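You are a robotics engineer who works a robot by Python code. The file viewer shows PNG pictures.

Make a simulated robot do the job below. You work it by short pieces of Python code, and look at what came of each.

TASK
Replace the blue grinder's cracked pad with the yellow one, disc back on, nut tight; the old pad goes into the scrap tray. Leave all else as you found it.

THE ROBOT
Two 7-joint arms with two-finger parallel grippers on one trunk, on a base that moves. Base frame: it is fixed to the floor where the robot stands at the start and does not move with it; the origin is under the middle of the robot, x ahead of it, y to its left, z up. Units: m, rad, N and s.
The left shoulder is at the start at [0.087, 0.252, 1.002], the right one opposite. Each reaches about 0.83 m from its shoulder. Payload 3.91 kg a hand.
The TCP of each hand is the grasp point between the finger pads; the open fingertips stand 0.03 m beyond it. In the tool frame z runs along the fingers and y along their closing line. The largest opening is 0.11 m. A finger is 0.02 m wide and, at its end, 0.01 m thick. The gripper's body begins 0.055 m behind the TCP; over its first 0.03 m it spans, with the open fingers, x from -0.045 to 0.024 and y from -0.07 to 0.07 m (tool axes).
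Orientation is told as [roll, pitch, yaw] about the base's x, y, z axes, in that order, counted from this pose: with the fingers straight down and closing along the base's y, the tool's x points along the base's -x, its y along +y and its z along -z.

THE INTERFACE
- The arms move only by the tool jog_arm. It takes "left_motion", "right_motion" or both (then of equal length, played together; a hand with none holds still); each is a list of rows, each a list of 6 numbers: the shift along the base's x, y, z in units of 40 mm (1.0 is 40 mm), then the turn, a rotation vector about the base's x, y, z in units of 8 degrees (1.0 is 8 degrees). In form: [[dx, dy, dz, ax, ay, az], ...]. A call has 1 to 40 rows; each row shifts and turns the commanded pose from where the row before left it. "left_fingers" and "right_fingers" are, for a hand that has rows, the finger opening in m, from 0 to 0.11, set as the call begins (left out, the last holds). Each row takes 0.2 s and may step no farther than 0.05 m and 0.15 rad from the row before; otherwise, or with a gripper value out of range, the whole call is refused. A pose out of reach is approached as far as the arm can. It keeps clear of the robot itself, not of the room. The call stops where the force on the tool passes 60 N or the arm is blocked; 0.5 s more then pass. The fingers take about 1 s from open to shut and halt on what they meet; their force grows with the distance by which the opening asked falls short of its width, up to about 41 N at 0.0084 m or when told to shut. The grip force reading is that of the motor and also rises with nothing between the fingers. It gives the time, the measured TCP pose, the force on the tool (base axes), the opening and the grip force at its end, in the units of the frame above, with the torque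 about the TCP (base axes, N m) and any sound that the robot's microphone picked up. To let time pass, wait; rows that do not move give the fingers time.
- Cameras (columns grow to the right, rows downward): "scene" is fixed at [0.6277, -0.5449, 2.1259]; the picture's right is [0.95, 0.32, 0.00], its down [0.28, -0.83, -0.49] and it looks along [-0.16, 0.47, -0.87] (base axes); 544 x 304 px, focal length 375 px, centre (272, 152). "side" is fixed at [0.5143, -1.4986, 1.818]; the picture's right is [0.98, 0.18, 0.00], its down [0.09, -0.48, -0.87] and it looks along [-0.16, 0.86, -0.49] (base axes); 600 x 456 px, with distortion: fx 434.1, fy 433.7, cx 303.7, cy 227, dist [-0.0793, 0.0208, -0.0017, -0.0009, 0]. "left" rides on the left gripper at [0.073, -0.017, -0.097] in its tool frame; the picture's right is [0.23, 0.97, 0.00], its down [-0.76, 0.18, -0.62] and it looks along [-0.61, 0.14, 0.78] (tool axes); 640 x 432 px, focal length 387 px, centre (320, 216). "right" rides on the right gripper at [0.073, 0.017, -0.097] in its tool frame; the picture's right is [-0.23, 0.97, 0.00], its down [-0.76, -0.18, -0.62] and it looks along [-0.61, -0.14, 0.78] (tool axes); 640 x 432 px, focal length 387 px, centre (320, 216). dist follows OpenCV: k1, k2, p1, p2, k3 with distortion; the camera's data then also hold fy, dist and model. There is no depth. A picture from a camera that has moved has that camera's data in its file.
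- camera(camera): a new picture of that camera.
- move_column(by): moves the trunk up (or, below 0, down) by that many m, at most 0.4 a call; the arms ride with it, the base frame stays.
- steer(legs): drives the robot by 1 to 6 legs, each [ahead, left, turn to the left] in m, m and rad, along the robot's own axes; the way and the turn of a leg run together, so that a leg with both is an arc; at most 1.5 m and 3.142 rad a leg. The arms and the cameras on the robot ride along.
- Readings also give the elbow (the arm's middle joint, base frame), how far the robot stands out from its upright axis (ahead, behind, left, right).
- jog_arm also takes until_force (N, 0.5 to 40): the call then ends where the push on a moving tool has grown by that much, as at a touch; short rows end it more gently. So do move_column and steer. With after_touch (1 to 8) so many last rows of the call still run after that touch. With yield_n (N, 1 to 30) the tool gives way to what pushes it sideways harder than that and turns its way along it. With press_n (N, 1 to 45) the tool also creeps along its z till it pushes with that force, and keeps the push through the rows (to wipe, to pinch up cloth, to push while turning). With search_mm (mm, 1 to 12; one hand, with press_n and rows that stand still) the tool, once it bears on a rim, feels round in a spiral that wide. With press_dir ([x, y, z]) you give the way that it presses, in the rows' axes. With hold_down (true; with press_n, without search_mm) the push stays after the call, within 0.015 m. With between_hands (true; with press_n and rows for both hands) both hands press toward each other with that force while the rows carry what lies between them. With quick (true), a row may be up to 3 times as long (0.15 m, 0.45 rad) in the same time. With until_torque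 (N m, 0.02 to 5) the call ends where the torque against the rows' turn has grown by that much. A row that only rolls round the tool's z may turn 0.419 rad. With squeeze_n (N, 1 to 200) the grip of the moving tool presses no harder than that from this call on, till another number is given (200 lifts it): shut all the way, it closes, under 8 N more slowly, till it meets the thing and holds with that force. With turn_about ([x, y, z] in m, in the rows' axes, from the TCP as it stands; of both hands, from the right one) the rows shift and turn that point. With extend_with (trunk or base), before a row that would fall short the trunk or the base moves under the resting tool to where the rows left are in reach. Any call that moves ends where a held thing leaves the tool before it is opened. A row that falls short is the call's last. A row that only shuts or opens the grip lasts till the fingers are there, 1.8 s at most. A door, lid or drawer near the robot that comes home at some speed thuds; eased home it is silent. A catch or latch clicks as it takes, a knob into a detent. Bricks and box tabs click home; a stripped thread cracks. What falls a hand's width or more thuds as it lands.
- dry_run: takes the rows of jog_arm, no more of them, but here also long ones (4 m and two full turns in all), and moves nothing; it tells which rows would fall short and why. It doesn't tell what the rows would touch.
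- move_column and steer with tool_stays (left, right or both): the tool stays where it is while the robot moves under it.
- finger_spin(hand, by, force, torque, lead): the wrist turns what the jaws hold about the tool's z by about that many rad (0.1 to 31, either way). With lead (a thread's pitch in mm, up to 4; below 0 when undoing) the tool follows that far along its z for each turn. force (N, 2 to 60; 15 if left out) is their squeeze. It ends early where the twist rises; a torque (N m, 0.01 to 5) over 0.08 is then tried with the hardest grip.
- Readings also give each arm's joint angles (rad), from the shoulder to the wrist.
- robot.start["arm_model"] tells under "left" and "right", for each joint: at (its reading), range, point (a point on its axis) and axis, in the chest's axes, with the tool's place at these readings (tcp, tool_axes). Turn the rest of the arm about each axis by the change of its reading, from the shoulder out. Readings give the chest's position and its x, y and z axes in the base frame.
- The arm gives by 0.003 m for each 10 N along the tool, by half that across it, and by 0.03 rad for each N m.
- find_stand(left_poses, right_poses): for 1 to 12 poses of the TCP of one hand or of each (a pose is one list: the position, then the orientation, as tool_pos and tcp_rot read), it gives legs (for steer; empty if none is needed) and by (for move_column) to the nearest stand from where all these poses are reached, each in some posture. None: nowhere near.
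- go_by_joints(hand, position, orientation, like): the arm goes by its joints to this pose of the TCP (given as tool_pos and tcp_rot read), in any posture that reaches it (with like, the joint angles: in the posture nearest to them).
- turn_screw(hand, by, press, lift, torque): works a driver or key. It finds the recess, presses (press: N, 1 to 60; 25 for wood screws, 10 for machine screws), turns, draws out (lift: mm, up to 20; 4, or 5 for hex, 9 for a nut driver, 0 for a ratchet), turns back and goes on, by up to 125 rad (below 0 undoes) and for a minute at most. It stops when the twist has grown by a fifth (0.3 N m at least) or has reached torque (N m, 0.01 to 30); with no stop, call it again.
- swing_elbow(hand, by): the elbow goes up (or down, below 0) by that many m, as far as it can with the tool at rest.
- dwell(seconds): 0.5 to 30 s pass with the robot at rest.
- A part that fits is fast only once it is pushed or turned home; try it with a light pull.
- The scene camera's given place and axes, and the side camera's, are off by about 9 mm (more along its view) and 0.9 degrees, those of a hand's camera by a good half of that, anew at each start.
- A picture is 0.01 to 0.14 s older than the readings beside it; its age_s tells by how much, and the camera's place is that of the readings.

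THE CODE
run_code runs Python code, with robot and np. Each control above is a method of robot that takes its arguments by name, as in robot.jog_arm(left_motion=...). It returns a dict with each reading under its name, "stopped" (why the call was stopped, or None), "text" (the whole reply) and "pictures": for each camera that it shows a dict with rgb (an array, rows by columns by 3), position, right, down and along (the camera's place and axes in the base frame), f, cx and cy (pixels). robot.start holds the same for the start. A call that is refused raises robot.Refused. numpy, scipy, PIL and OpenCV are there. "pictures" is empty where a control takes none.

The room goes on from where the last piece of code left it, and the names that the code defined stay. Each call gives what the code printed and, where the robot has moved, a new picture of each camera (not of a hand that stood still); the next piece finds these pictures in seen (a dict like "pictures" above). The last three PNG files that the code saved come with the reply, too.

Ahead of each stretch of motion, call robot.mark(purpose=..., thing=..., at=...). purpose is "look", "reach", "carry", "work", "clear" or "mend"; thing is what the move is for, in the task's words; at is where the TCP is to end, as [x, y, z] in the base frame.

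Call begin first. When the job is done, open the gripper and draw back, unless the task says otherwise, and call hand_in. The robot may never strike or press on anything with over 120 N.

Request:
begin()

```text
The code runs in /workdir/runs/start0.
time_s: 0.0
left_tool_pos: [0.428, 0.4384, 1.0315]
left_tcp_rot: [-0.001, -0.001, -0.002]
left_ft_force: [0.5, 0.0, -1.1]
left_moment: [0.02, -0.01, 0.01]
left_grip_width: 0.1099
left_gripper_force: 0.1
left_joint angles: [0.433, 2.046, 0.504, 1.796, 2.096, -1.724, 0.433]
left_elbow: [0.1427, 0.5407, 1.16]
right_tool_pos: [0.4431, -0.369, 1.0375]
right_tcp_rot: [0.0, 0.0, 0.001]
right_ft_force: [0.3, -0.2, -0.7]
right_moment: [-0.02, 0.01, 0.02]
right_grip_width: 0.11
right_gripper_force: 0.0
right_joint angles: [0.367, 2.232, 0.538, 1.836, 2.239, -1.583, 0.536]
right_elbow: [0.167, -0.5067, 1.2059]
trunk travel left (down, up): [-0.262, 0.253]
robot x, y, heading: [0.0016, 0.0017, 0.001]
stands out: [0.493, 0.32, 0.619, 0.586]
chest position: [0.0713, -0.0002, 1.0145]
chest axes: [[0.813, 0.0, -0.5822], [0.0, 1.0, 0.0], [0.5822, 0.0, 0.813]]
at 0 s; pictures: scene, right, left, side
```

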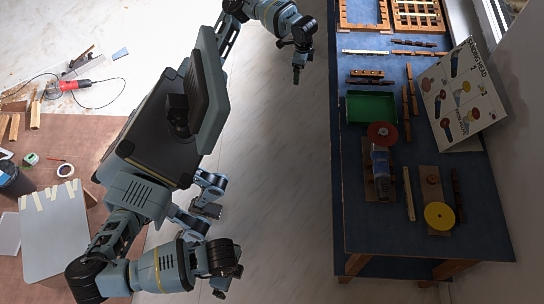

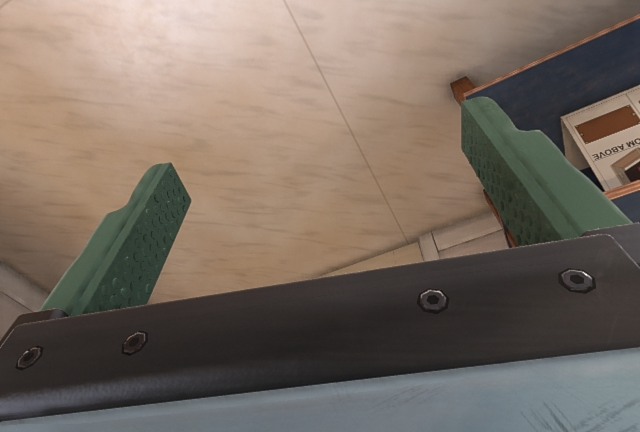

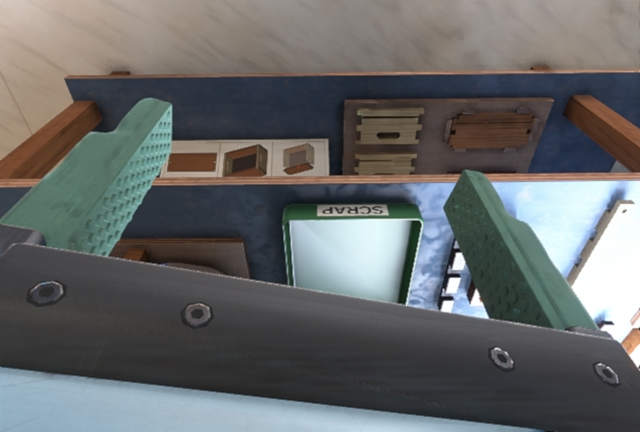

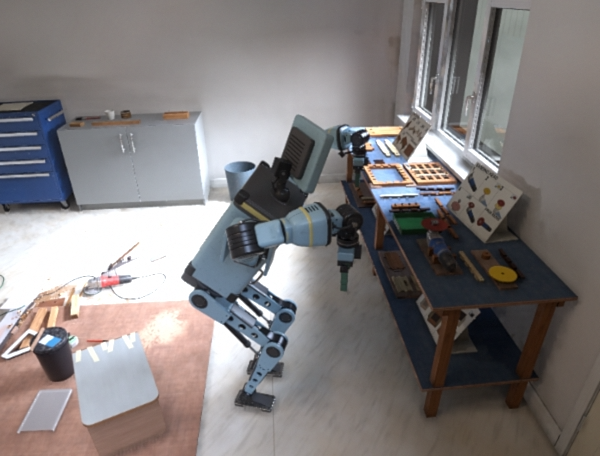

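```python
from PIL import Image
import cv2
S=robot.start
print(S.keys())
for k,p in S['pictures'].items():
    print(k,{a:(b if a!='rgb' else b.shape) for a,b in p.items()})
print(S['arm_model'])
def crop(p,box,s,name):
    im=Image.fromarray(p['rgb'] if isinstance(p,dict) else p).crop(box)
    im=im.resize((int(im.width*s),int(im.height*s)),Image.BICUBIC); im.save(name)
crop(S['pictures']['scene'],(330,20,530,270),5,'a.png')
crop(S['pictures']['side'],(370,150,590,320),5,'b.png')
```

```text
dict_keys(['stopped', 'text', 'time_s', 'left_tool_pos', 'left_tcp_rot', 'left_ft_force', 'left_moment', 'left_grip_width', 'left_gripper_force', 'left_joint angles', 'left_elbow', 'right_tool_pos', 'right_tcp_rot', 'right_ft_force', 'right_moment', 'right_grip_width', 'right_gripper_force', 'right_joint angles', 'right_elbow', 'trunk travel left (down, up)', 'robot x, y, heading', 'stands out', 'chest position', 'chest axes', 'pictures', 'arm_model'])
scene {'position': array([ 0.6277, -0.5449,  2.1259]), 'right': array([0.9484, 0.3171, 0.    ]), 'down': array([ 0.276 , -0.8253, -0.4926]), 'along': array([-0.1562,  0.4672, -0.8703]), 'f': 374.9, 'cx': 272.0, 'cy': 152.0, 'age_s': 0.02, 'rgb': (304, 544, 3)}
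right {'position': array([ 0.3698, -0.3502,  1.1339]), 'right': array([ 2.268e-01,  9.739e-01, -5.000e-04]), 'down': array([ 0.7609, -0.1768,  0.6243]), 'along': array([ 0.6079, -0.142 , -0.7812]), 'f': 386.8, 'cx': 320.0, 'cy': 216.0, 'age_s': 0.041, 'rgb': (432, 640, 3)}
left {'position': array([0.354 , 0.4219, 1.1296]), 'right': array([-0.227 ,  0.9739, -0.    ]), 'down': array([0.7625, 0.1777, 0.6222]), 'along': array([ 0.606 ,  0.1412, -0.7829]), 'f': 386.8, 'cx': 320.0, 'cy': 216.0, 'age_s': 0.023, 'rgb': (432, 640, 3)}
side {'position': array([ 0.5143, -1.4986,  1.818 ]), 'right': array([0.984 , 0.1779, 0.    ]), 'down': array([ 0.0869, -0.4809, -0.8725]), 'along': array([-0.1552,  0.8585, -0.4887]), 'f': 434.1, 'cx': 303.7, 'cy': 227.0, 'fy': 433.7, 'dist': array([-0.0793,  0.0208, -0.0017, -0.0009,  0.    ]), 'model': 'radial', 'age_s': 0.017, 'rgb': (456, 600, 3)}
{'left': {'at': [0.43371, 2.04518, 0.50457, 1.79594, 2.09562, -1.72369, 0.43232], 'range': [[-1.15192, 2.96706], [-0.40143, 2.56563], [-2.56563, 2.56563], [0.03491, 2.51327], [-2.86234, 2.86234], [-2.00713, 2.00713], [-3.00197, 3.00197]], 'point': [[0.02, 0.182, 0.0], [0.02, 0.252, 0.0], [0.0008, 0.3408, 0.0414], [-0.0255, 0.5414, 0.1607], [0.036, 0.5253, 0.2415], [0.1699, 0.4388, 0.3765], [0.2019, 0.4388, 0.3318]], 'axis': [[0.0, -1.0, 0.0], [0.9074, 0.0, 0.4202], [0.192, -0.8895, -0.4145], [0.7659, 0.3999, -0.5034], [-0.641, 0.4138, -0.6465], [-0.3403, -0.9081, -0.2439], [-0.5823, -0.0001, 0.8129]], 'slides': [False, False, False, False, False, False, False], 'tcp': [0.2806, 0.4388, 0.222], 'tool_axes': [[-0.8129, -0.0003, -0.5823], [-0.0003, 1.0, -0.0001], [0.5823, 0.0001, -0.8129]]}, 'right': {'at': [0.36722, 2.2328, 0.53721, 1.83678, 2.23943, -1.58284, 0.53634], 'range': [[-1.15192, 2.96706], [-0.40143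, 2.56563], [-2.56563, 2.56563], [0.03491, 2.51327], [-2.86234, 2.86234], [-2.00713, 2.00713], [-3.00197, 3.00197]], 'point': [[0.02, -0.182, 0.0], [0.02, -0.252, 0.0], [-0.002, -0.3307, 0.0573], [-0.0337, -0.5051, 0.2115], [0.0331, -0.4752, 0.2837], [0.1776, -0.3685, 0.3903], [0.2096, -0.3685, 0.3455]], 'axis': [[0.0, -1.0, 0.0], [-0.9333, 0.0, -0.359], [-0.2207, -0.7887, 0.5737], [-0.7209, 0.5281, 0.4487], [0.6918, 0.5109, 0.5102], [0.4153, -0.8596, 0.2976], [0.5823, -0.0001, -0.813]], 'slides': [False, False, False, False, False, False, False], 'tcp': [0.2882, -0.3685, 0.2358], 'tool_axes': [[-0.813, 0.0, -0.5823], [0.0001, 1.0, -0.0001], [0.5823, -0.0001, -0.813]]}}
at 0 s; pictures: a.png, b.png
```

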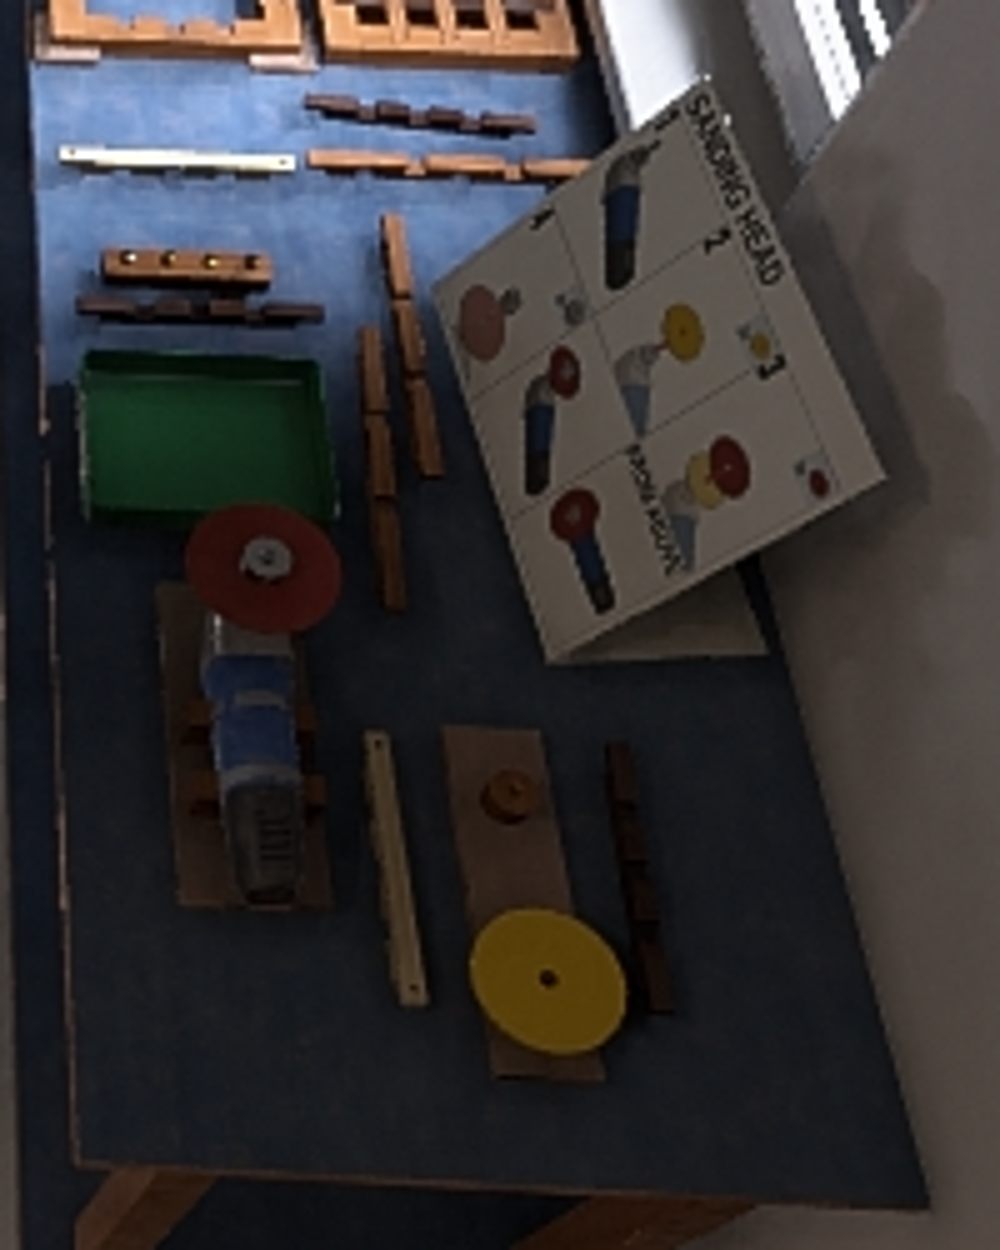

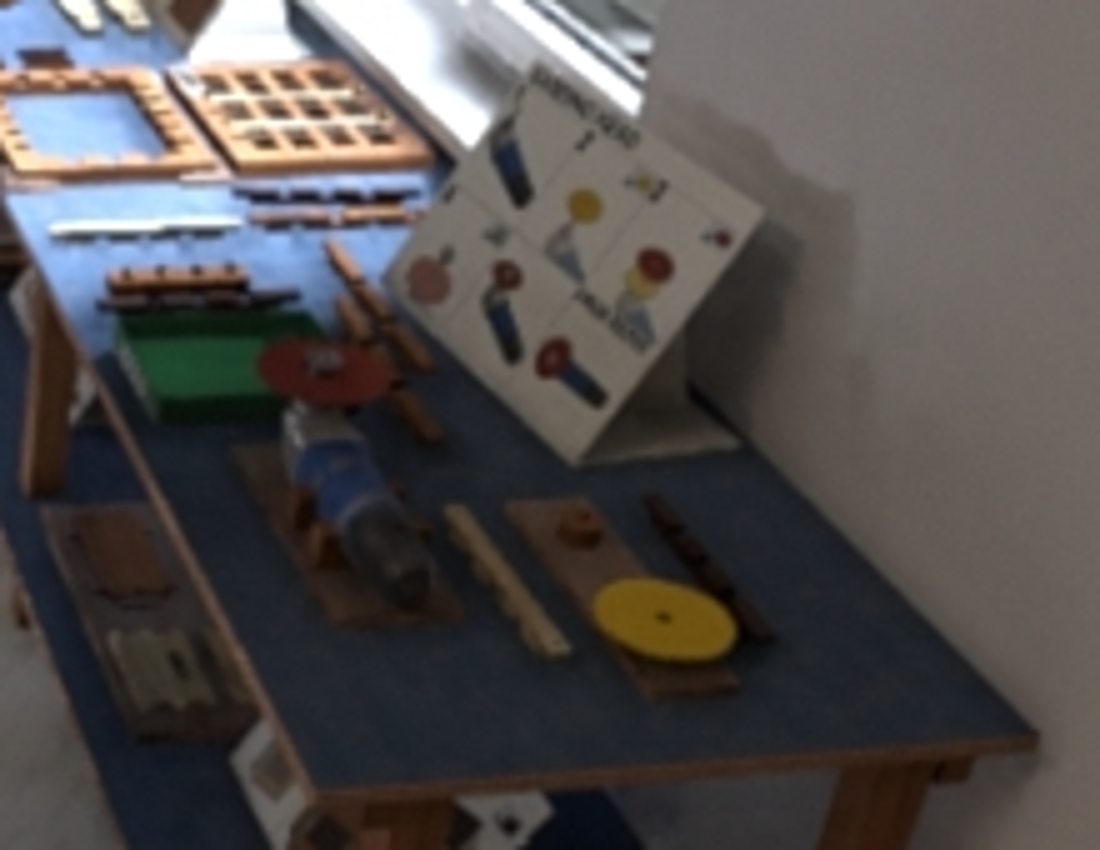

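```python
def ray(p,u,v):
    if 'dist' in p:
        K=np.array([[p['f'],0,p['cx']],[0,p['fy'],p['cy']],[0,0,1]])
        x,y=cv2.undistortPoints(np.array([[[u,v]]],float),K,np.array(p['dist'],float))[0,0]
    else:
        x,y=(u-p['cx'])/p['f'],(v-p['cy'])/p['f']
    d=np.array(p['along'])+x*np.array(p['right'])+y*np.array(p['down'])
    return np.array(p['position']),d/np.linalg.norm(d)
def proj(p,X):
    X=np.atleast_2d(X)-np.array(p['position'])
    c=np.stack([X@p['right'],X@p['down'],X@p['along']],1)
    if 'dist' in p:
        K=np.array([[p['f'],0,p['cx']],[0,p['fy'],p['cy']],[0,0,1]])
        return cv2.projectPoints(c,np.zeros(3),np.zeros(3),K,np.array(p['dist'],float))[0][:,0]
    return np.stack([p['cx']+p['f']*c[:,0]/c[:,2],p['cy']+p['f']*c[:,1]/c[:,2]],1)
def tri(*rays):
    A=np.zeros((3,3));b=np.zeros(3)
    for o,d in rays:
        M=np.eye(3)-np.outer(d,d);A+=M;b+=M@o
    X=np.linalg.solve(A,b)
    return X,[round(float(np.linalg.norm(np.cross(X-o,d))),4) for o,d in rays]
def onz(p,u,v,z):
    o,d=ray(p,u,v);return o+d*(z-o[2])/d[2]
np.set_printoptions(precision=4,suppress=True)
def avg(cam,n=8):
    ps=[robot.camera(camera=cam)['pictures'][cam] for i in range(n)]
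    p=dict(ps[-1]); p['rgbf']=np.mean([q['rgb'].astype(float) for q in ps],0); p['rgb']=p['rgbf'].round().astype(np.uint8)
    return p
sc=avg('scene',12); sd=avg('side',12)
def cropg(p,box,s,name,g=0.6):
    a=p['rgbf'] if 'rgbf' in p else p['rgb'].astype(float)
    a=a[box[1]:box[3],box[0]:box[2]].astype(np.float32)
    a=cv2.resize(a,None,fx=s,fy=s,interpolation=cv2.INTER_CUBIC)
    Image.fromarray((255*(np.clip(a,0,255)/255)**g).astype(np.uint8)).save(name)
cropg(sc,(340,85,480,245),8,'a.png')
cropg(sd,(385,200,535,300),9,'b.png')
A=lambda x,y:(330+x/5,20+y/5); B=lambda x,y:(370+x/5,150+y/5)
for n,a,b in [('nut',(266,553),(323,355)),('yellow',(548,978),(664,617)),('peg',(512,790),(580,517)),('corner near',(78,1163),(316,795)),('corner far',(928,1203),(1035,738)),('board c',(603,1078),(738,686)),('cradle c',(180,905),(335,622)),('cradle c2',(331,908),(463,615))]:
    print(n,tri(ray(sc,*A(*a)),ray(sd,*B(*b))))
```

```text
nut (array([0.8   , 0.3806, 0.8438]), [0.0059, 0.0059])
yellow (array([1.0872, 0.1335, 0.7453]), [0.004, 0.004])
peg (array([1.0425, 0.2874, 0.7457]), [0.0046, 0.0046])
corner near (array([ 0.7786, -0.1097,  0.7078]), [0.0038, 0.0038])
corner far (array([1.3884, 0.0645, 0.7038]), [0.0024, 0.0024])
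board c (array([1.1436, 0.078 , 0.7192]), [0.0032, 0.0032])
cradle c (array([0.8088, 0.1138, 0.7218]), [0.0043, 0.0043])
cradle c2 (array([0.9248, 0.1529, 0.7154]), [0.0038, 0.0038])
at 0 s; pictures: a.png, b.png
```

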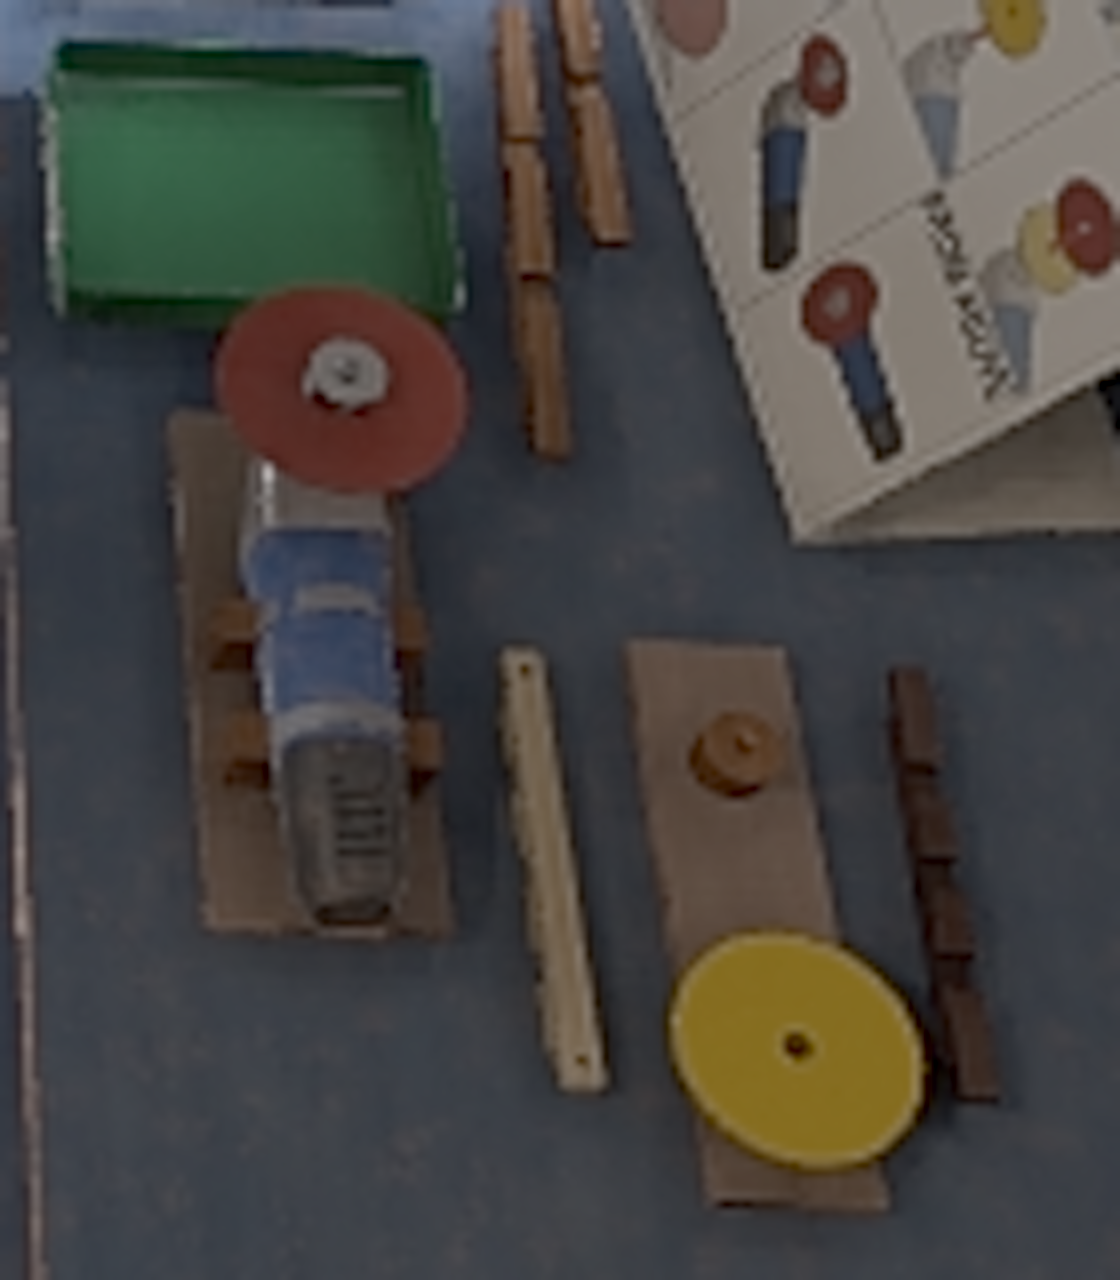

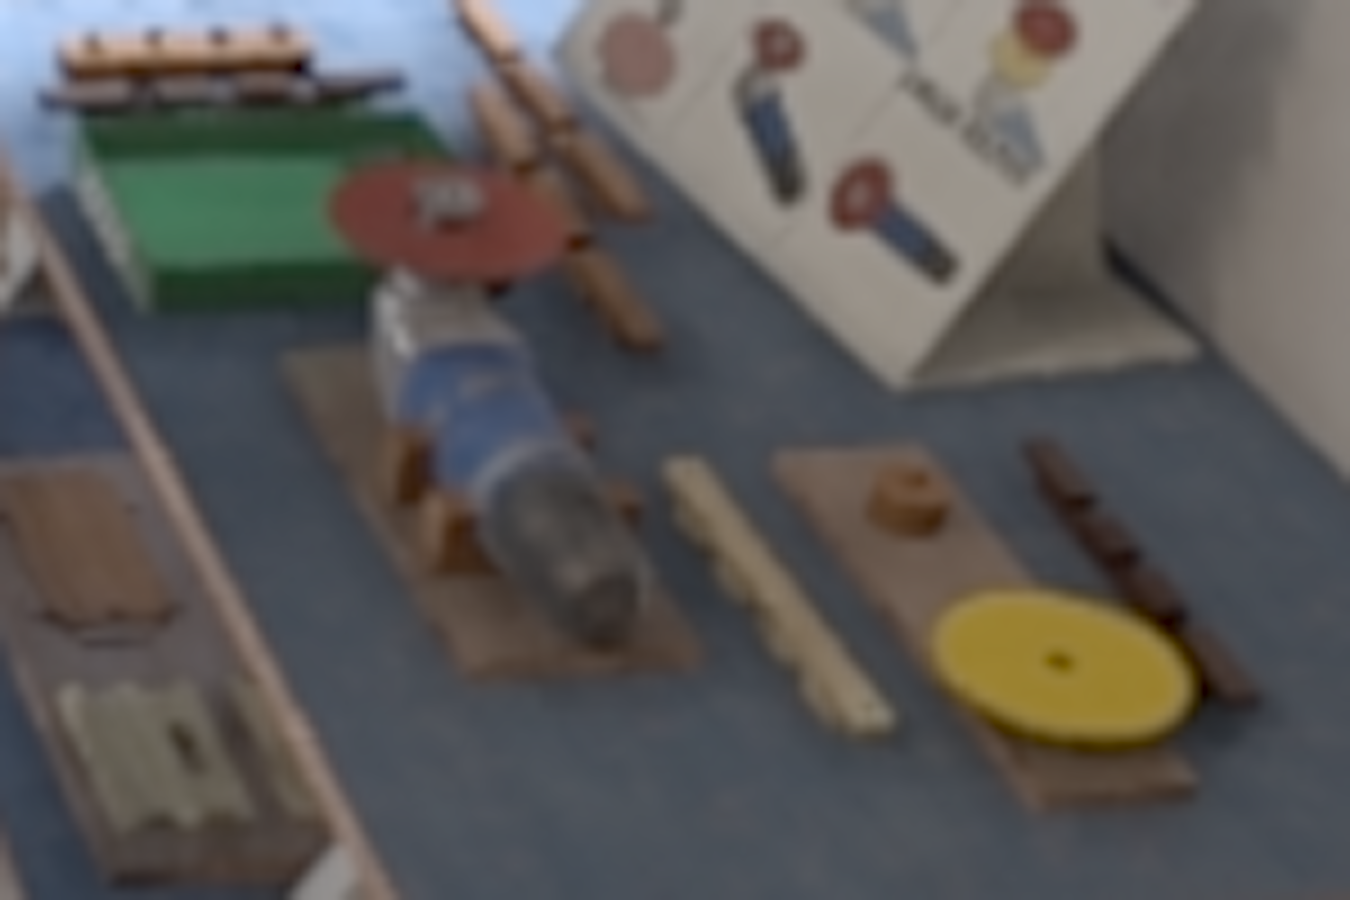

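```python
A2=lambda x,y:(340+(x+.5)/8-.5,85+(y+.5)/8-.5); B2=lambda x,y:(385+(x+.5)/9-.5,200+(y+.5)/9-.5)
def fitcirc(P):
    P=np.array(P);M=np.c_[2*P[:,:2],np.ones(len(P))];s=np.linalg.lstsq(M,(P[:,:2]**2).sum(1),rcond=None)[0]
    return s[:2],np.sqrt(s[2]+s[0]**2+s[1]**2)
print('red',fitcirc([onz(sc,*A2(*q),0.83) for q in [(215,370),(330,285),(467,400),(360,492),(250,450),(430,325)]]))
print('yel',fitcirc([onz(sc,*A2(*q),0.745) for q in [(670,1025),(775,930),(926,1070),(820,1168),(715,1125),(880,975)]]))
print('nut',fitcirc([onz(sc,*A2(*q),0.843) for q in [(305,375),(347,338),(390,375),(350,408)]]))
for n,a,b in [('tray fl',(58,42),(75,115)),('tray fr',(435,55),(415,115)),('card bl',(797,540),(900,388)),('cradle fl',(168,410),(280,355)),('board fl',(628,642),(772,455)),('board fr',(785,648),(922,445)),('board nl',(708,1200),(1035,795)),('grinder end',(355,905),(605,605)),('stick',(582,1060),(875,712)),('stick',(525,668),(688,465)),('dark',(908,670),(1045,445)),('dark2',(977,1095),(1235,692))]:
    print(n,tri(ray(sc,*A2(*a)),ray(sd,*B2(*b))))
for q in [(52,320),(465,325)]: print(onz(sc,*A2(*q),0.745))
for q in [(78,1163),(45,430),(30,50)]: print('edge',onz(sc,*A(*q),0.706))
for n,a,b in [('card tl',(705,75),(535,62)),('card tr',(886,477),(765,207)),('card bl',(432,287),(385,280))]:
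    print(n,tri(ray(sc,*A(*a)),ray(sd,*B(*b))))
H=cv2.getPerspectiveTransform(np.float32([A(705,75),A(886,477),A(548,660),A(432,287)]),np.float32([(0,0),(1200,0),(1200,850),(0,850)]))
w=cv2.warpPerspective(sc['rgbf'].astype(np.float32),H,(1200,850),flags=cv2.INTER_CUBIC)
Image.fromarray(np.clip(w*2.3,0,255).astype(np.uint8)).save('a.png')
crop(S['pictures']['left'],(90,170,450,320),4,'b.png')
cropg(sd,(280,100,400,310),6,'c.png')
```

```text
red (array([0.7938, 0.379 ]), np.float64(0.0634269772831548))
yel (array([1.0816, 0.1342]), np.float64(0.06065704328891989))
nut (array([0.7938, 0.3789]), np.float64(0.021407549999564398))
tray fl (array([0.6119, 0.6146, 0.7545]), [0.0064, 0.0064])
tray fr (array([0.8218, 0.6949, 0.7321]), [0.0043, 0.0043])
card bl (array([1.0672, 0.4417, 0.714 ]), [0.0066, 0.0066])
cradle fl (array([0.7272, 0.4115, 0.719 ]), [0.0069, 0.0069])
board fl (array([0.9847, 0.3452, 0.7217]), [0.0044, 0.0044])
board fr (array([1.0647, 0.367 , 0.7229]), [0.0057, 0.0057])
board nl (array([1.0609, 0.052 , 0.7252]), [0.0047, 0.0047])
grinder end (array([0.8687, 0.1345, 0.7548]), [0.0043, 0.0043])
stick (array([0.9939, 0.101 , 0.73  ]), [0.0059, 0.0059])
stick (array([0.9327, 0.3037, 0.7359]), [0.0047, 0.0047])
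dark (array([1.1276, 0.3719, 0.7263]), [0.0071, 0.0071])
dark2 (array([1.1738, 0.143 , 0.7323]), [0.0028, 0.0028])
[0.6458 0.4321 0.745 ]
[0.8625 0.5011 0.745 ]
edge [ 0.7751 -0.1087  0.706 ]
edge [0.5916 0.5511 0.706 ]
edge [0.4595 1.0348 0.706 ]
card tl (array([1.0595, 0.9069, 0.961 ]), [0.0072, 0.0072])
card tr (array([1.2063, 0.4966, 0.9792]), [0.0039, 0.0039])
card bl (array([0.9206, 0.8324, 0.7131]), [0.0109, 0.0109])
at 0 s; pictures: a.png, b.png, c.png
```

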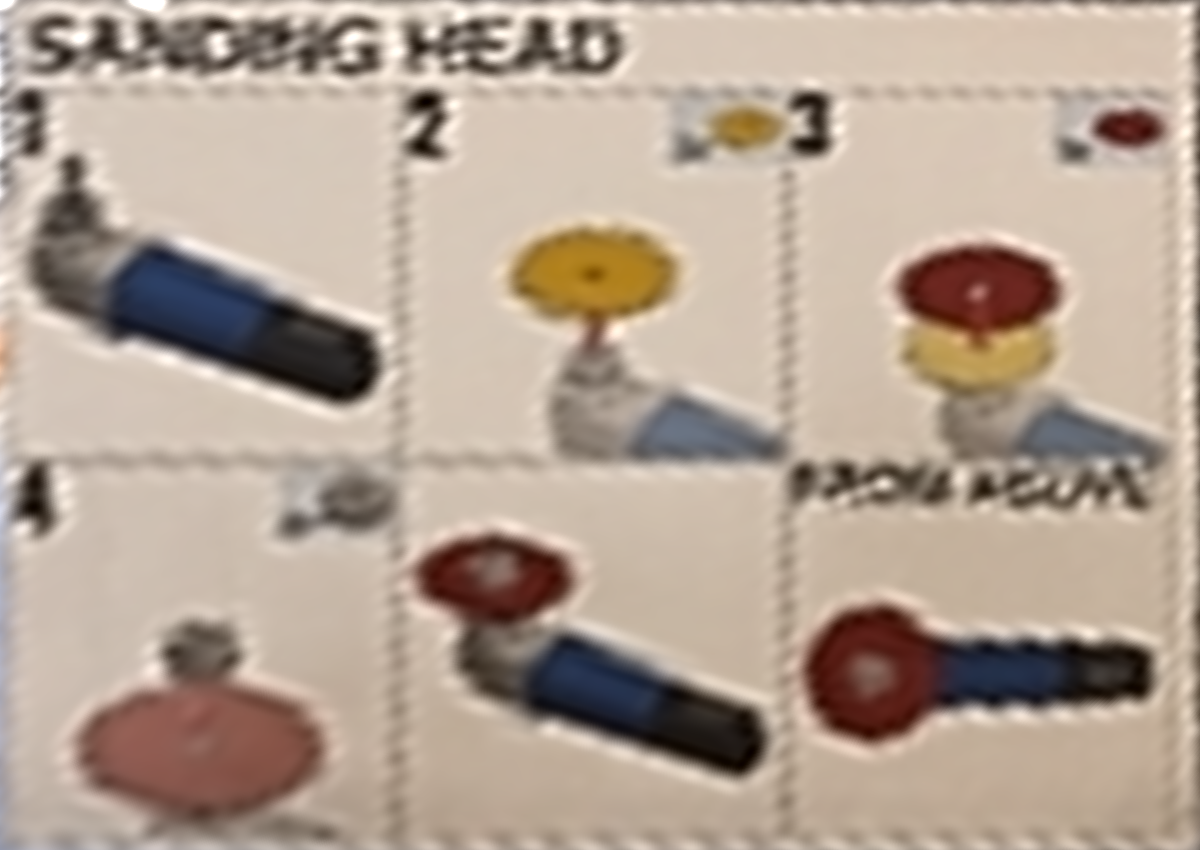

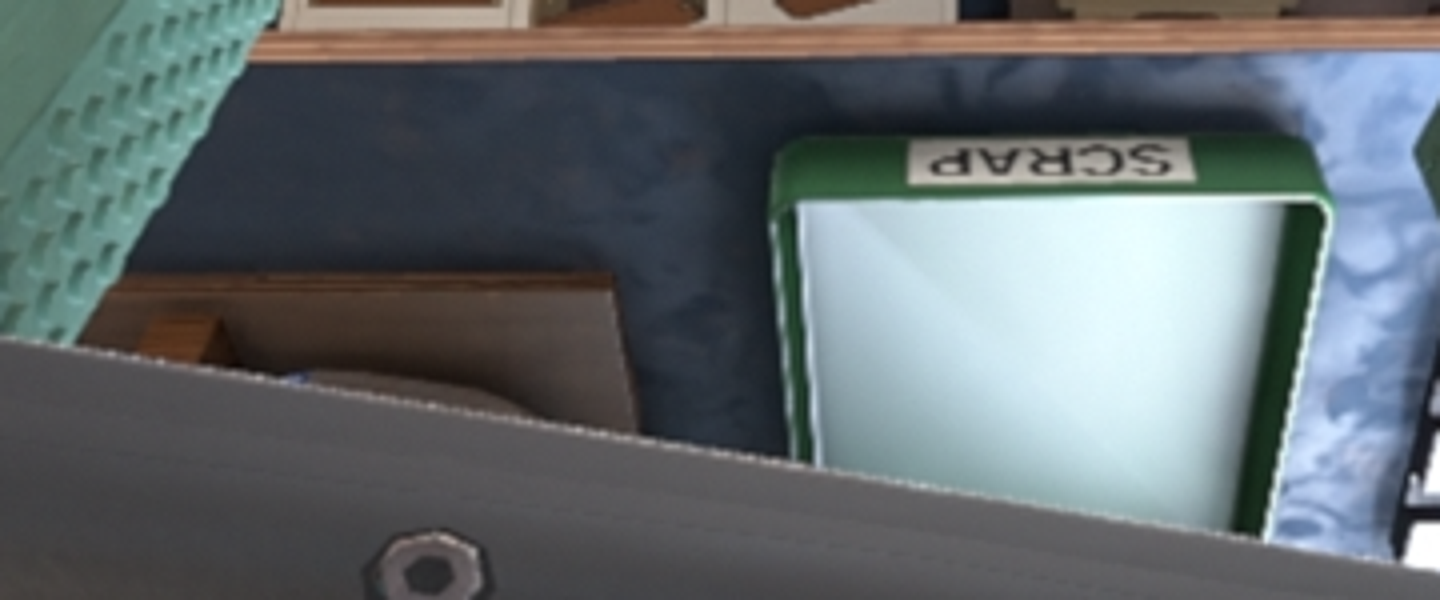

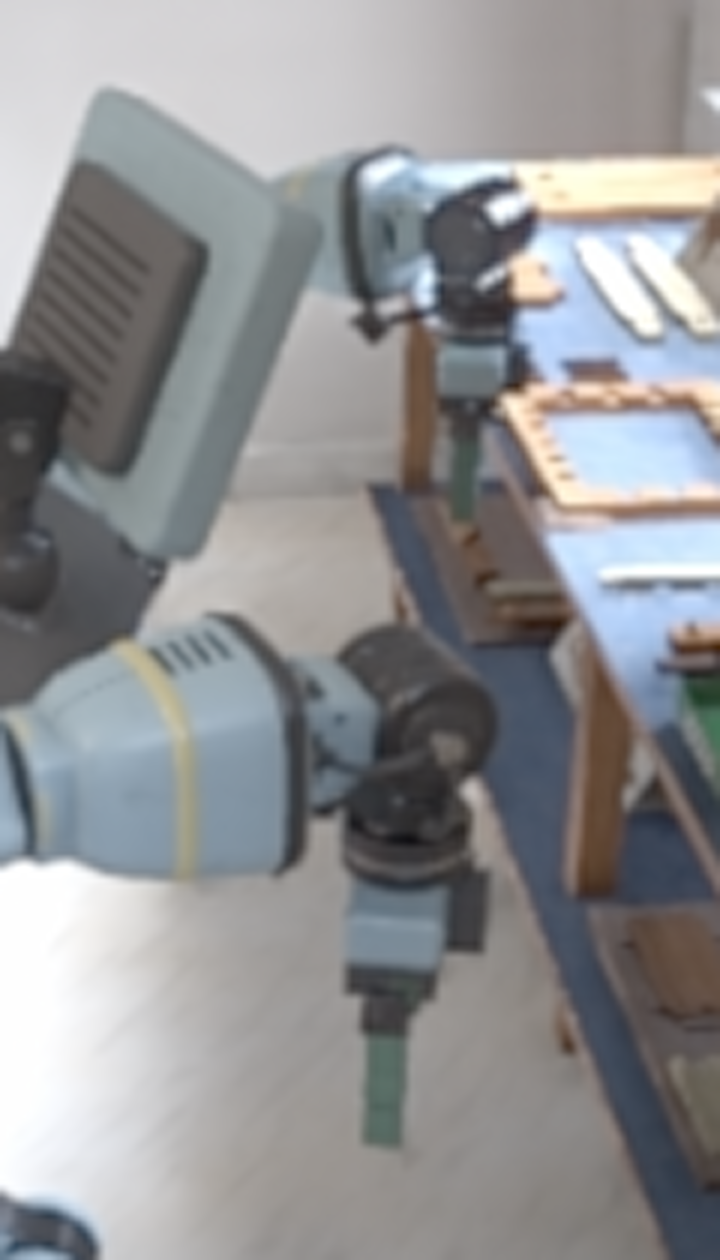

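```python
from scipy.spatial.transform import Rotation as Ro, Slerp
from scipy.optimize import least_squares
R0=np.diag([-1.,1,-1])
def rpy2R(r): return Ro.from_euler('xyz',r).as_matrix()@R0
def R2rpy(R): return Ro.from_matrix(R@R0.T).as_euler('xyz')
TH=np.radians(15.6)
Rz=lambda a:Ro.from_euler('z',a).as_matrix()
RB=Rz(TH)
def W(u,v,z): return RB@np.array([u,v,z])
def Bc(X): return RB.T@np.array(X)
AM=S['arm_model']
def fk(h,q,full=False):
    m=AM[h];R=np.eye(3);t=np.zeros(3);pts=[]
    for i in range(7):
        a=np.array(m['axis'][i]);a=a/np.linalg.norm(a);p=np.array(m['point'][i])
        pts.append(R@p+t)
        Ri=Ro.from_rotvec(a*(q[i]-m['at'][i])).as_matrix()
        t=t+R@(p-Ri@p);R=R@Ri
    out=(R@np.array(m['tcp'])+t,R@np.array(m['tool_axes']).T)
    return out+(pts,) if full else out
CP=np.array(S['chest position']);CA=np.array(S['chest axes']).T
for h in ['left','right']:
    p,R=fk(h,S[h+'_joint angles']);print(CP+CA@p,R2rpy(CA@R))
def ik(h,P,R,cp,ca,q0):
    rg=np.array(AM[h]['range']);Pc=ca.T@(P-cp);Rc=ca.T@R
    def f(q):
        p,r=fk(h,q);return np.r_[(p-Pc)*10,Ro.from_matrix(r@Rc.T).as_rotvec()*2,0.02*(q-q0)]
    s=least_squares(f,np.clip(q0,rg[:,0]+.06,rg[:,1]-.06),bounds=(rg[:,0]+.05,rg[:,1]-.05))
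    return s.x,np.linalg.norm(s.fun[:6]),cp+ca@fk(h,s.x,True)[2][3]
def Rside(h,az,tilt=0):
    # fingers point along bench azimuth az (deg), tilted down by tilt; closing line upright
    a=np.radians(az)+TH;t=np.radians(tilt)
    z=np.array([np.cos(a)*np.cos(t),np.sin(a)*np.cos(t),-np.sin(t)])
    up=np.array([np.cos(a)*np.sin(t),np.sin(a)*np.sin(t),np.cos(t)])
    y=up if h=='right' else -up
    return np.stack([np.cross(y,z),y,z],1)
def Rdown(yaw): return Rz(np.radians(yaw)+TH)@R0
SP=np.array([0.797,0.38,0.83]);YP=np.array([1.085,0.134,0.745]);PG=np.array([1.04,0.287,0.745]);TR=W(0.85,0.335,0.74)
print(Bc(SP),Bc(YP),Bc(PG))
def rim(c,R,d=0.075): return c-R[:,2]*d
for u0,v0 in [(0.33,0.0),(0.40,0.0),(0.40,0.06)]:
    print('stand',u0,v0)
    cp=W(u0,v0,0)+RB@CP;ca=RB@CA
    for h,L in [('right',[('nut',SP+[0,0,.035],Rdown(0)),('peg',PG+[0,0,.035],Rdown(0)),('old',rim(SP,Rside('right',40)),Rside('right',40)),('tray',rim(TR,Rside('right',45,35)),Rside('right',45,35)),('yel',rim(YP,Rside('right',45,22)),Rside('right',45,22))]),
                ('left',[('disc',rim(SP,Rside('left',-50)),Rside('left',-50)),('park',W(0.72,0.42,1.0),Rside('left',-30))])]:
        q=np.array(S[h+'_joint angles'])
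        for n,P,R in L:
            q,e,el=ik(h,P,R,cp,ca,q);print(' ',h,n,q.round(2),round(e,3),Bc(el).round(2))
```

```text
[0.4286 0.4386 1.0314] [0.0008 0.0015 0.001 ]
[ 0.4431 -0.3688  1.0386] [ 0.0006 -0.001  -0.    ]
[0.8698 0.1517 0.83  ] [ 1.0811 -0.1627  0.745 ] [ 1.0789 -0.0032  0.745 ]
stand 0.33 0.0
  right nut [-0.92  2.52  1.57  2.01  1.53 -0.92  1.41] 2.173 [ 0.7  -0.42  1.01]
  right peg [-1.06  2.52  1.57  1.56  1.42 -0.93  0.96] 1.909 [ 0.7  -0.42  0.97]
  right old [-1.1   2.52  1.25  2.23  2.65  0.75  0.27] 0.95 [ 0.7  -0.42  0.95]
  right tray [-1.1   2.52  1.26  2.15  2.81  0.37  0.27] 2.726 [ 0.7  -0.42  0.95]
  right yel [-0.71  2.52  0.6   1.44  1.42  0.42  2.  ] 0.003 [ 0.69 -0.43  1.05]
  left disc [ 0.53  0.72 -0.07  2.19  1.68 -0.52  0.72] 0.001 [0.42 0.47 0.75]
  left park [ 0.26  0.69  1.06  2.37  1.84 -0.98  1.16] 0.0 [0.35 0.48 0.77]
stand 0.4 0.0
  right nut [-0.9   2.52  1.57  2.13  1.55 -0.95  1.53] 2.051 [ 0.77 -0.42  1.02]
  right peg [-1.05  2.52  1.57  1.66  1.43 -1.03  1.05] 1.563 [ 0.77 -0.42  0.97]
  right old [-1.1   2.52  1.34  2.41 -0.11 -0.84  2.95] 1.134 [ 0.77 -0.42  0.95]
  right tray [-1.1   2.52  1.36  2.29  0.32 -0.49  2.89] 2.651 [ 0.77 -0.42  0.95]
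  right yel [-1.1   2.14  1.29  1.75  0.19 -0.01  2.79] 0.002 [ 0.69 -0.52  0.96]
  left disc [ 0.23  0.82  0.05  2.39  1.77 -0.39  0.63] 0.001 [0.43 0.5  0.78]
  left park [-0.05  0.59  1.35  2.46  2.13 -0.95  1.01] 0.0 [0.33 0.46 0.79]
stand 0.4 0.06
  right nut [-0.87  2.52  1.57  2.11  1.59 -1.07  1.5 ] 1.591 [ 0.77 -0.36  1.02]
  right peg [-1.04  2.52  1.57  1.59  1.46 -1.13  0.97] 1.201 [ 0.77 -0.36  0.98]
  right old [-1.1   2.52  1.3   2.46 -0.16 -1.    2.95] 0.824 [ 0.77 -0.36  0.95]
  right tray [-1.1   2.52  1.34  2.3   0.31 -0.55  2.89] 2.102 [ 0.77 -0.36  0.95]
  right yel [-1.05  2.05  1.22  1.68  0.17  0.16  2.8 ] 0.0 [ 0.66 -0.47  0.98]
  left disc [ 0.7   1.15 -0.66  2.44  2.4   0.16  0.05] 0.002 [0.52 0.61 0.85]
  left park [ 1.08  2.52 -1.23  2.46  1.05  1.08  2.04] 0.415 [0.38 0.53 1.23]
at 0 s; pictures: none, as the robot has not moved
```

```python
def rotm(a,t):
    K=np.array([[0,-a[2],a[1]],[a[2],0,-a[0]],[-a[1],a[0],0]]);return np.eye(3)+np.sin(t)*K+(1-np.cos(t))*K@K
MM={h:dict(ax=np.array(AM[h]['axis'])/np.linalg.norm(AM[h]['axis'],axis=1)[:,None],pt=np.array(AM[h]['point']),at=np.array(AM[h]['at']),rg=np.array(AM[h]['range']),tcp=np.array(AM[h]['tcp']),T=np.array(AM[h]['tool_axes']).T) for h in AM}
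def fkj(h,q):
    m=MM[h];R=np.eye(3);t=np.zeros(3);pts=[];axs=[]
    for i in range(7):
        p=m['pt'][i];pts.append(R@p+t);axs.append(R@m['ax'][i])
        Ri=rotm(m['ax'][i],q[i]-m['at'][i]);t=t+R@(p-Ri@p);R=R@Ri
    P=R@m['tcp']+t;pts=np.array(pts);axs=np.array(axs)
    return P,R@m['T'],pts,np.r_[np.cross(axs,P-pts).T,axs.T]
def ik(h,P,R,cp,ca,q0,it=60,cen=0.0):
    rg=MM[h]['rg'];Pc=ca.T@(P-cp);Rc=ca.T@R;q=np.array(q0,float);mid=rg.mean(1);hw=(rg[:,1]-rg[:,0])/2
    for k in range(it):
        p,r,pts,J=fkj(h,q);e=np.r_[Pc-p,0.3*cv2.Rodrigues(Rc@r.T)[0][:,0]];J=J.copy();J[3:]*=0.3
        Jp=J.T@np.linalg.inv(J@J.T+1e-4*np.eye(6));dq=Jp@e
        if cen and k<it-8: dq+=(np.eye(7)-Jp@J)@(-cen*((q-mid)/hw)**5)
        dq*=min(1,0.4/max(1e-9,np.abs(dq).max()));q=np.clip(q+dq,rg[:,0]+.03,rg[:,1]-.03)
        if not cen and np.linalg.norm(e)<1e-5:break
    return q,np.linalg.norm(e),cp+ca@pts[3]
for u0,v0 in [(0.33,0.0),(0.38,0.04),(0.38,0.1)]:
    print('stand',u0,v0)
    cp=W(u0,v0,0)+RB@CP;ca=RB@CA
    for h,L in [('right',[('nut',SP+[0,0,.035],Rdown(30)),('peg',PG+[0,0,.035],Rdown(30)),('old',rim(SP,Rside('right',40)),Rside('right',40)),('tray',rim(TR,Rside('right',45,35)),Rside('right',45,35)),('yel',rim(YP,Rside('right',45,22)),Rside('right',45,22))]),
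                ('left',[('nut',SP+[0,0,.035],Rdown(0)),('disc',rim(SP,Rside('left',-50)),Rside('left',-50)),('park',W(0.8,0.45,1.0),Rside('left',-30))])]:
        for n,P,R in L:
            q,e,el=ik(h,P,R,cp,ca,[0.8,1.2,0.3,1.6,1.8,-1,0.5],150,0.5);print(' ',h,n,q.round(2),round(e,3),Bc(el).round(2))
```

```text
stand 0.33 0.0
  right nut [ 2.28 -0.32 -1.53  0.84  1.63 -1.64  0.65] 0.0 [ 0.72 -0.12  1.03]
  right peg [ 2.08 -0.11 -1.37  0.54  1.3  -1.55  0.11] 0.061 [ 0.73 -0.13  0.99]
  right old [ 0.79 -0.02 -0.81  2.06 -0.19 -0.63  1.83] 0.0 [ 0.49 -0.22  0.68]
  right tray [ 1.43 -0.36 -1.22  1.41  0.11 -1.17  2.25] 0.0 [ 0.64 -0.11  0.8 ]
  right yel [ 1.25  0.52 -0.42  1.44  1.32 -0.82  0.91] 0.0 [ 0.61 -0.41  0.78]
  left nut [ 2.31  0.6  -1.57  1.71  1.67 -1.62  1.11] 0.0 [0.71 0.41 1.04]
  left disc [ 0.53  0.48  0.08  2.19  1.55 -0.78  0.74] 0.0 [0.42 0.41 0.71]
  left park [ 0.6   0.75  0.78  2.12  1.7  -1.05  1.11] 0.0 [0.43 0.49 0.77]
stand 0.38 0.04
  right nut [ 2.31 -0.11 -1.56  1.31  1.69 -1.6   0.89] 0.0 [ 0.79 -0.15  1.04]
  right peg [ 2.1  -0.21 -1.3   0.26  1.26 -1.56 -0.06] 0.004 [ 0.78 -0.09  0.99]
  right old [ 0.61  0.06 -0.79  2.26 -0.15 -0.65  1.73] 0.0 [ 0.49 -0.21  0.67]
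  right tray [ 1.24 -0.28 -1.2   1.7  -0.01 -1.33  2.18] 0.0 [ 0.66 -0.09  0.76]
  right yel [ 1.08  0.63 -0.3   1.63  1.36 -0.85  0.92] 0.0 [ 0.61 -0.4   0.77]
  left nut [ 2.32  0.55 -1.57  1.87  1.69 -1.61  1.32] 0.0 [0.76 0.44 1.04]
  left disc [ 0.41  0.69 -0.1   2.37  1.4  -0.46  0.92] 0.0 [0.44 0.5  0.74]
  left park [ 0.41  0.7   0.91  2.35  1.71 -1.    1.22] 0.0 [0.44 0.52 0.77]
stand 0.38 0.1
  right nut [ 2.32  0.08 -1.57  1.51  1.7  -1.59  0.91] 0.0 [ 0.8  -0.15  1.05]
  right peg [ 2.1   0.04 -1.42  0.59  1.4  -1.57  0.02] 0.0 [ 0.8  -0.14  0.98]
  right old [ 0.54  0.16 -0.64  2.38  0.08 -0.64  1.59] 0.0 [ 0.46 -0.19  0.67]
  right tray [ 1.14 -0.16 -1.12  1.91 -0.   -1.39  2.06] 0.0 [ 0.64 -0.07  0.73]
  right yel [ 1.05  0.63 -0.13  1.54  1.46 -0.98  0.75] 0.0 [ 0.61 -0.34  0.77]
  left nut [ 2.32  0.38 -1.57  1.77  1.7  -1.59  1.39] 0.0 [0.78 0.45 1.04]
  left disc [ 0.51  0.55 -0.29  2.4   0.99 -0.52  1.18] 0.0 [0.46 0.52 0.71]
  left park [ 0.33  0.77  0.81  2.48  1.51 -0.82  1.44] 0.016 [0.42 0.6  0.78]
at 0 s; pictures: none, as the robot has not moved
```

```python
def rows_from(poses):
    out=[]
    for (p0,r0),(p1,r1) in zip(poses[:-1],poses[1:]):
        out.append([float(x) for x in np.r_[(p1-p0)/0.04,Ro.from_matrix(r1@r0.T).as_rotvec()/np.radians(8)]])
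    return out
def pose(r,h): return np.array(r[h+'_tool_pos']),rpy2R(r[h+'_tcp_rot'])
NP=W(0.99,0.11,0.74)
for u0,v0 in [(0.30,0.17),(0.35,0.17)]:
    print('=== stand',u0,v0)
    T=lambda P,R:(RB.T@P-np.array([u0,v0,0]),RB.T@R)
    Rr=Rside('right',40);Rt=Rside('right',45,35);Ry=Rside('right',35,22);Rl=Rside('left',-55)
    LR=[(SP+[0,0,.15],Rdown(30)),(SP+[0,0,.035],Rdown(30)),(NP+[0,0,.15],Rdown(30)),(NP,Rdown(30)),(NP+[0,0,.15],Rdown(30)),(rim(SP,Rr,.12),Rr),(rim(SP,Rr),Rr),(rim(SP,Rr)+[0,0,.08],Rr),(rim(TR,Rt)+[0,0,.1],Rt),(rim(TR,Rt),Rt),(rim(SP,Rr)+[0,0,.12],Rt),(rim(YP,Ry,.12),Ry),(rim(YP,Ry),Ry),(rim(SP,Rr)+[0,0,.08],Rr)]
    LL=[(rim(SP,Rl,.13),Rl),(rim(SP,Rl),Rl),(rim(SP,Rl)+[0,0,.08],Rl),(W(0.8,0.55,1.0),Rside('left',-20))]
    print(robot.dry_run(right_motion=rows_from([pose(S,'right')]+[T(*x) for x in LR]))['text'])
    print(robot.dry_run(left_motion=rows_from([pose(S,'left')]+[T(*x) for x in LL]))['text'])
f=lambda L:[[float(a) for a in np.r_[P,R2rpy(R)]] for P,R in L]
print(robot.find_stand(left_poses=f(LL),right_poses=f(LR[1:13]))['text'])
```

```text
=== stand 0.3 0.17
right hand would fall short: row 1, 2, 3, 4, 5, 6, 7, 8, 9, 10, 11, 13, 14 (row 1: joint 2 at its end (1 is at the shoulder); short by 0.148 m and 0.209 rad; another posture of the arm reaches the last pose; with extend_with the robot looks for a place from which the rows are in reach)
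every row is in reach
=== stand 0.35 0.17
right hand would fall short: row 1, 2, 3, 4, 5, 6, 7, 8, 9, 10, 11, 13, 14 (row 1: joint 2 at its end (1 is at the shoulder); short by 0.126 m and 0.175 rad; the last pose is in reach with the trunk moved by 0.05 m; with extend_with the robot looks for a place from which the rows are in reach)
left hand would fall short: row 4 (row 4: joint 4 at its end (1 is at the shoulder); short by 0.247 m and 0.436 rad; another posture of the arm reaches the last pose; with extend_with the robot looks for a place from which the rows are in reach)
legs: [[0.3, 0.225, 0.0], [0.0, 0.0, 0.262]]
by: 0.0
at 0 s; pictures: scene, side
```

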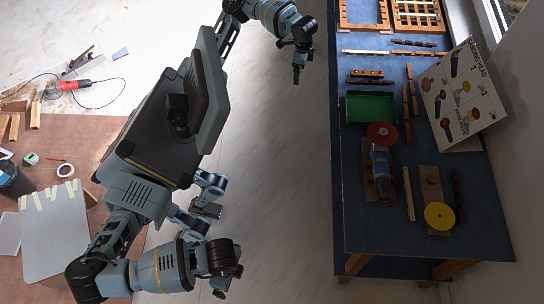

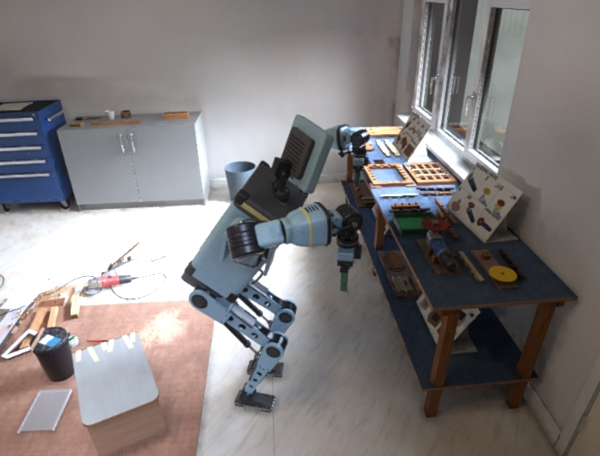

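```python
tgt=W(0.33,0.16,0)
d=Rz(-TH/2)@tgt/np.sinc(TH/2/np.pi)
robot.mark(purpose='reach',thing='blue grinder',at=[float(x) for x in tgt+RB@np.array(S['right_tool_pos'])])
r=robot.steer(legs=[[float(d[0]),float(d[1]),float(TH)]])
print(r['text'])
```

```text
time_s: 2.7
left_tool_pos: [0.5761, 0.7768, 1.0308]
left_tcp_rot: [0.001, -0.001, 0.269]
left_ft_force: [-0.1, 0.4, -0.1]
left_moment: [0.02, -0.02, 0.0]
left_grip_width: 0.1099
left_gripper_force: 0.1
left_joint angles: [0.433, 2.046, 0.504, 1.796, 2.096, -1.724, 0.433]
left_elbow: [0.2768, 0.7998, 1.16]
right_tool_pos: [0.8017, 0.0033, 1.0379]
right_tcp_rot: [0.001, -0.001, 0.269]
right_ft_force: [-0.5, -0.4, 0.3]
right_moment: [-0.04, 0.02, 0.01]
right_grip_width: 0.11
right_gripper_force: 0.2
right_joint angles: [0.367, 2.232, 0.538, 1.838, 2.239, -1.583, 0.536]
right_elbow: [0.5726, -0.2001, 1.2058]
trunk travel left (down, up): [-0.262, 0.253]
robot x, y, heading: [0.2815, 0.2378, 0.27]
stands out: [0.494, 0.32, 0.619, 0.586]
chest position: [0.3471, 0.2599, 1.013]
chest axes: [[0.7837, 0.2157, -0.5824], [-0.2654, 0.9641, -0.0001], [0.5615, 0.1547, 0.8129]]
at 3 s; pictures: scene, right, left, side
```

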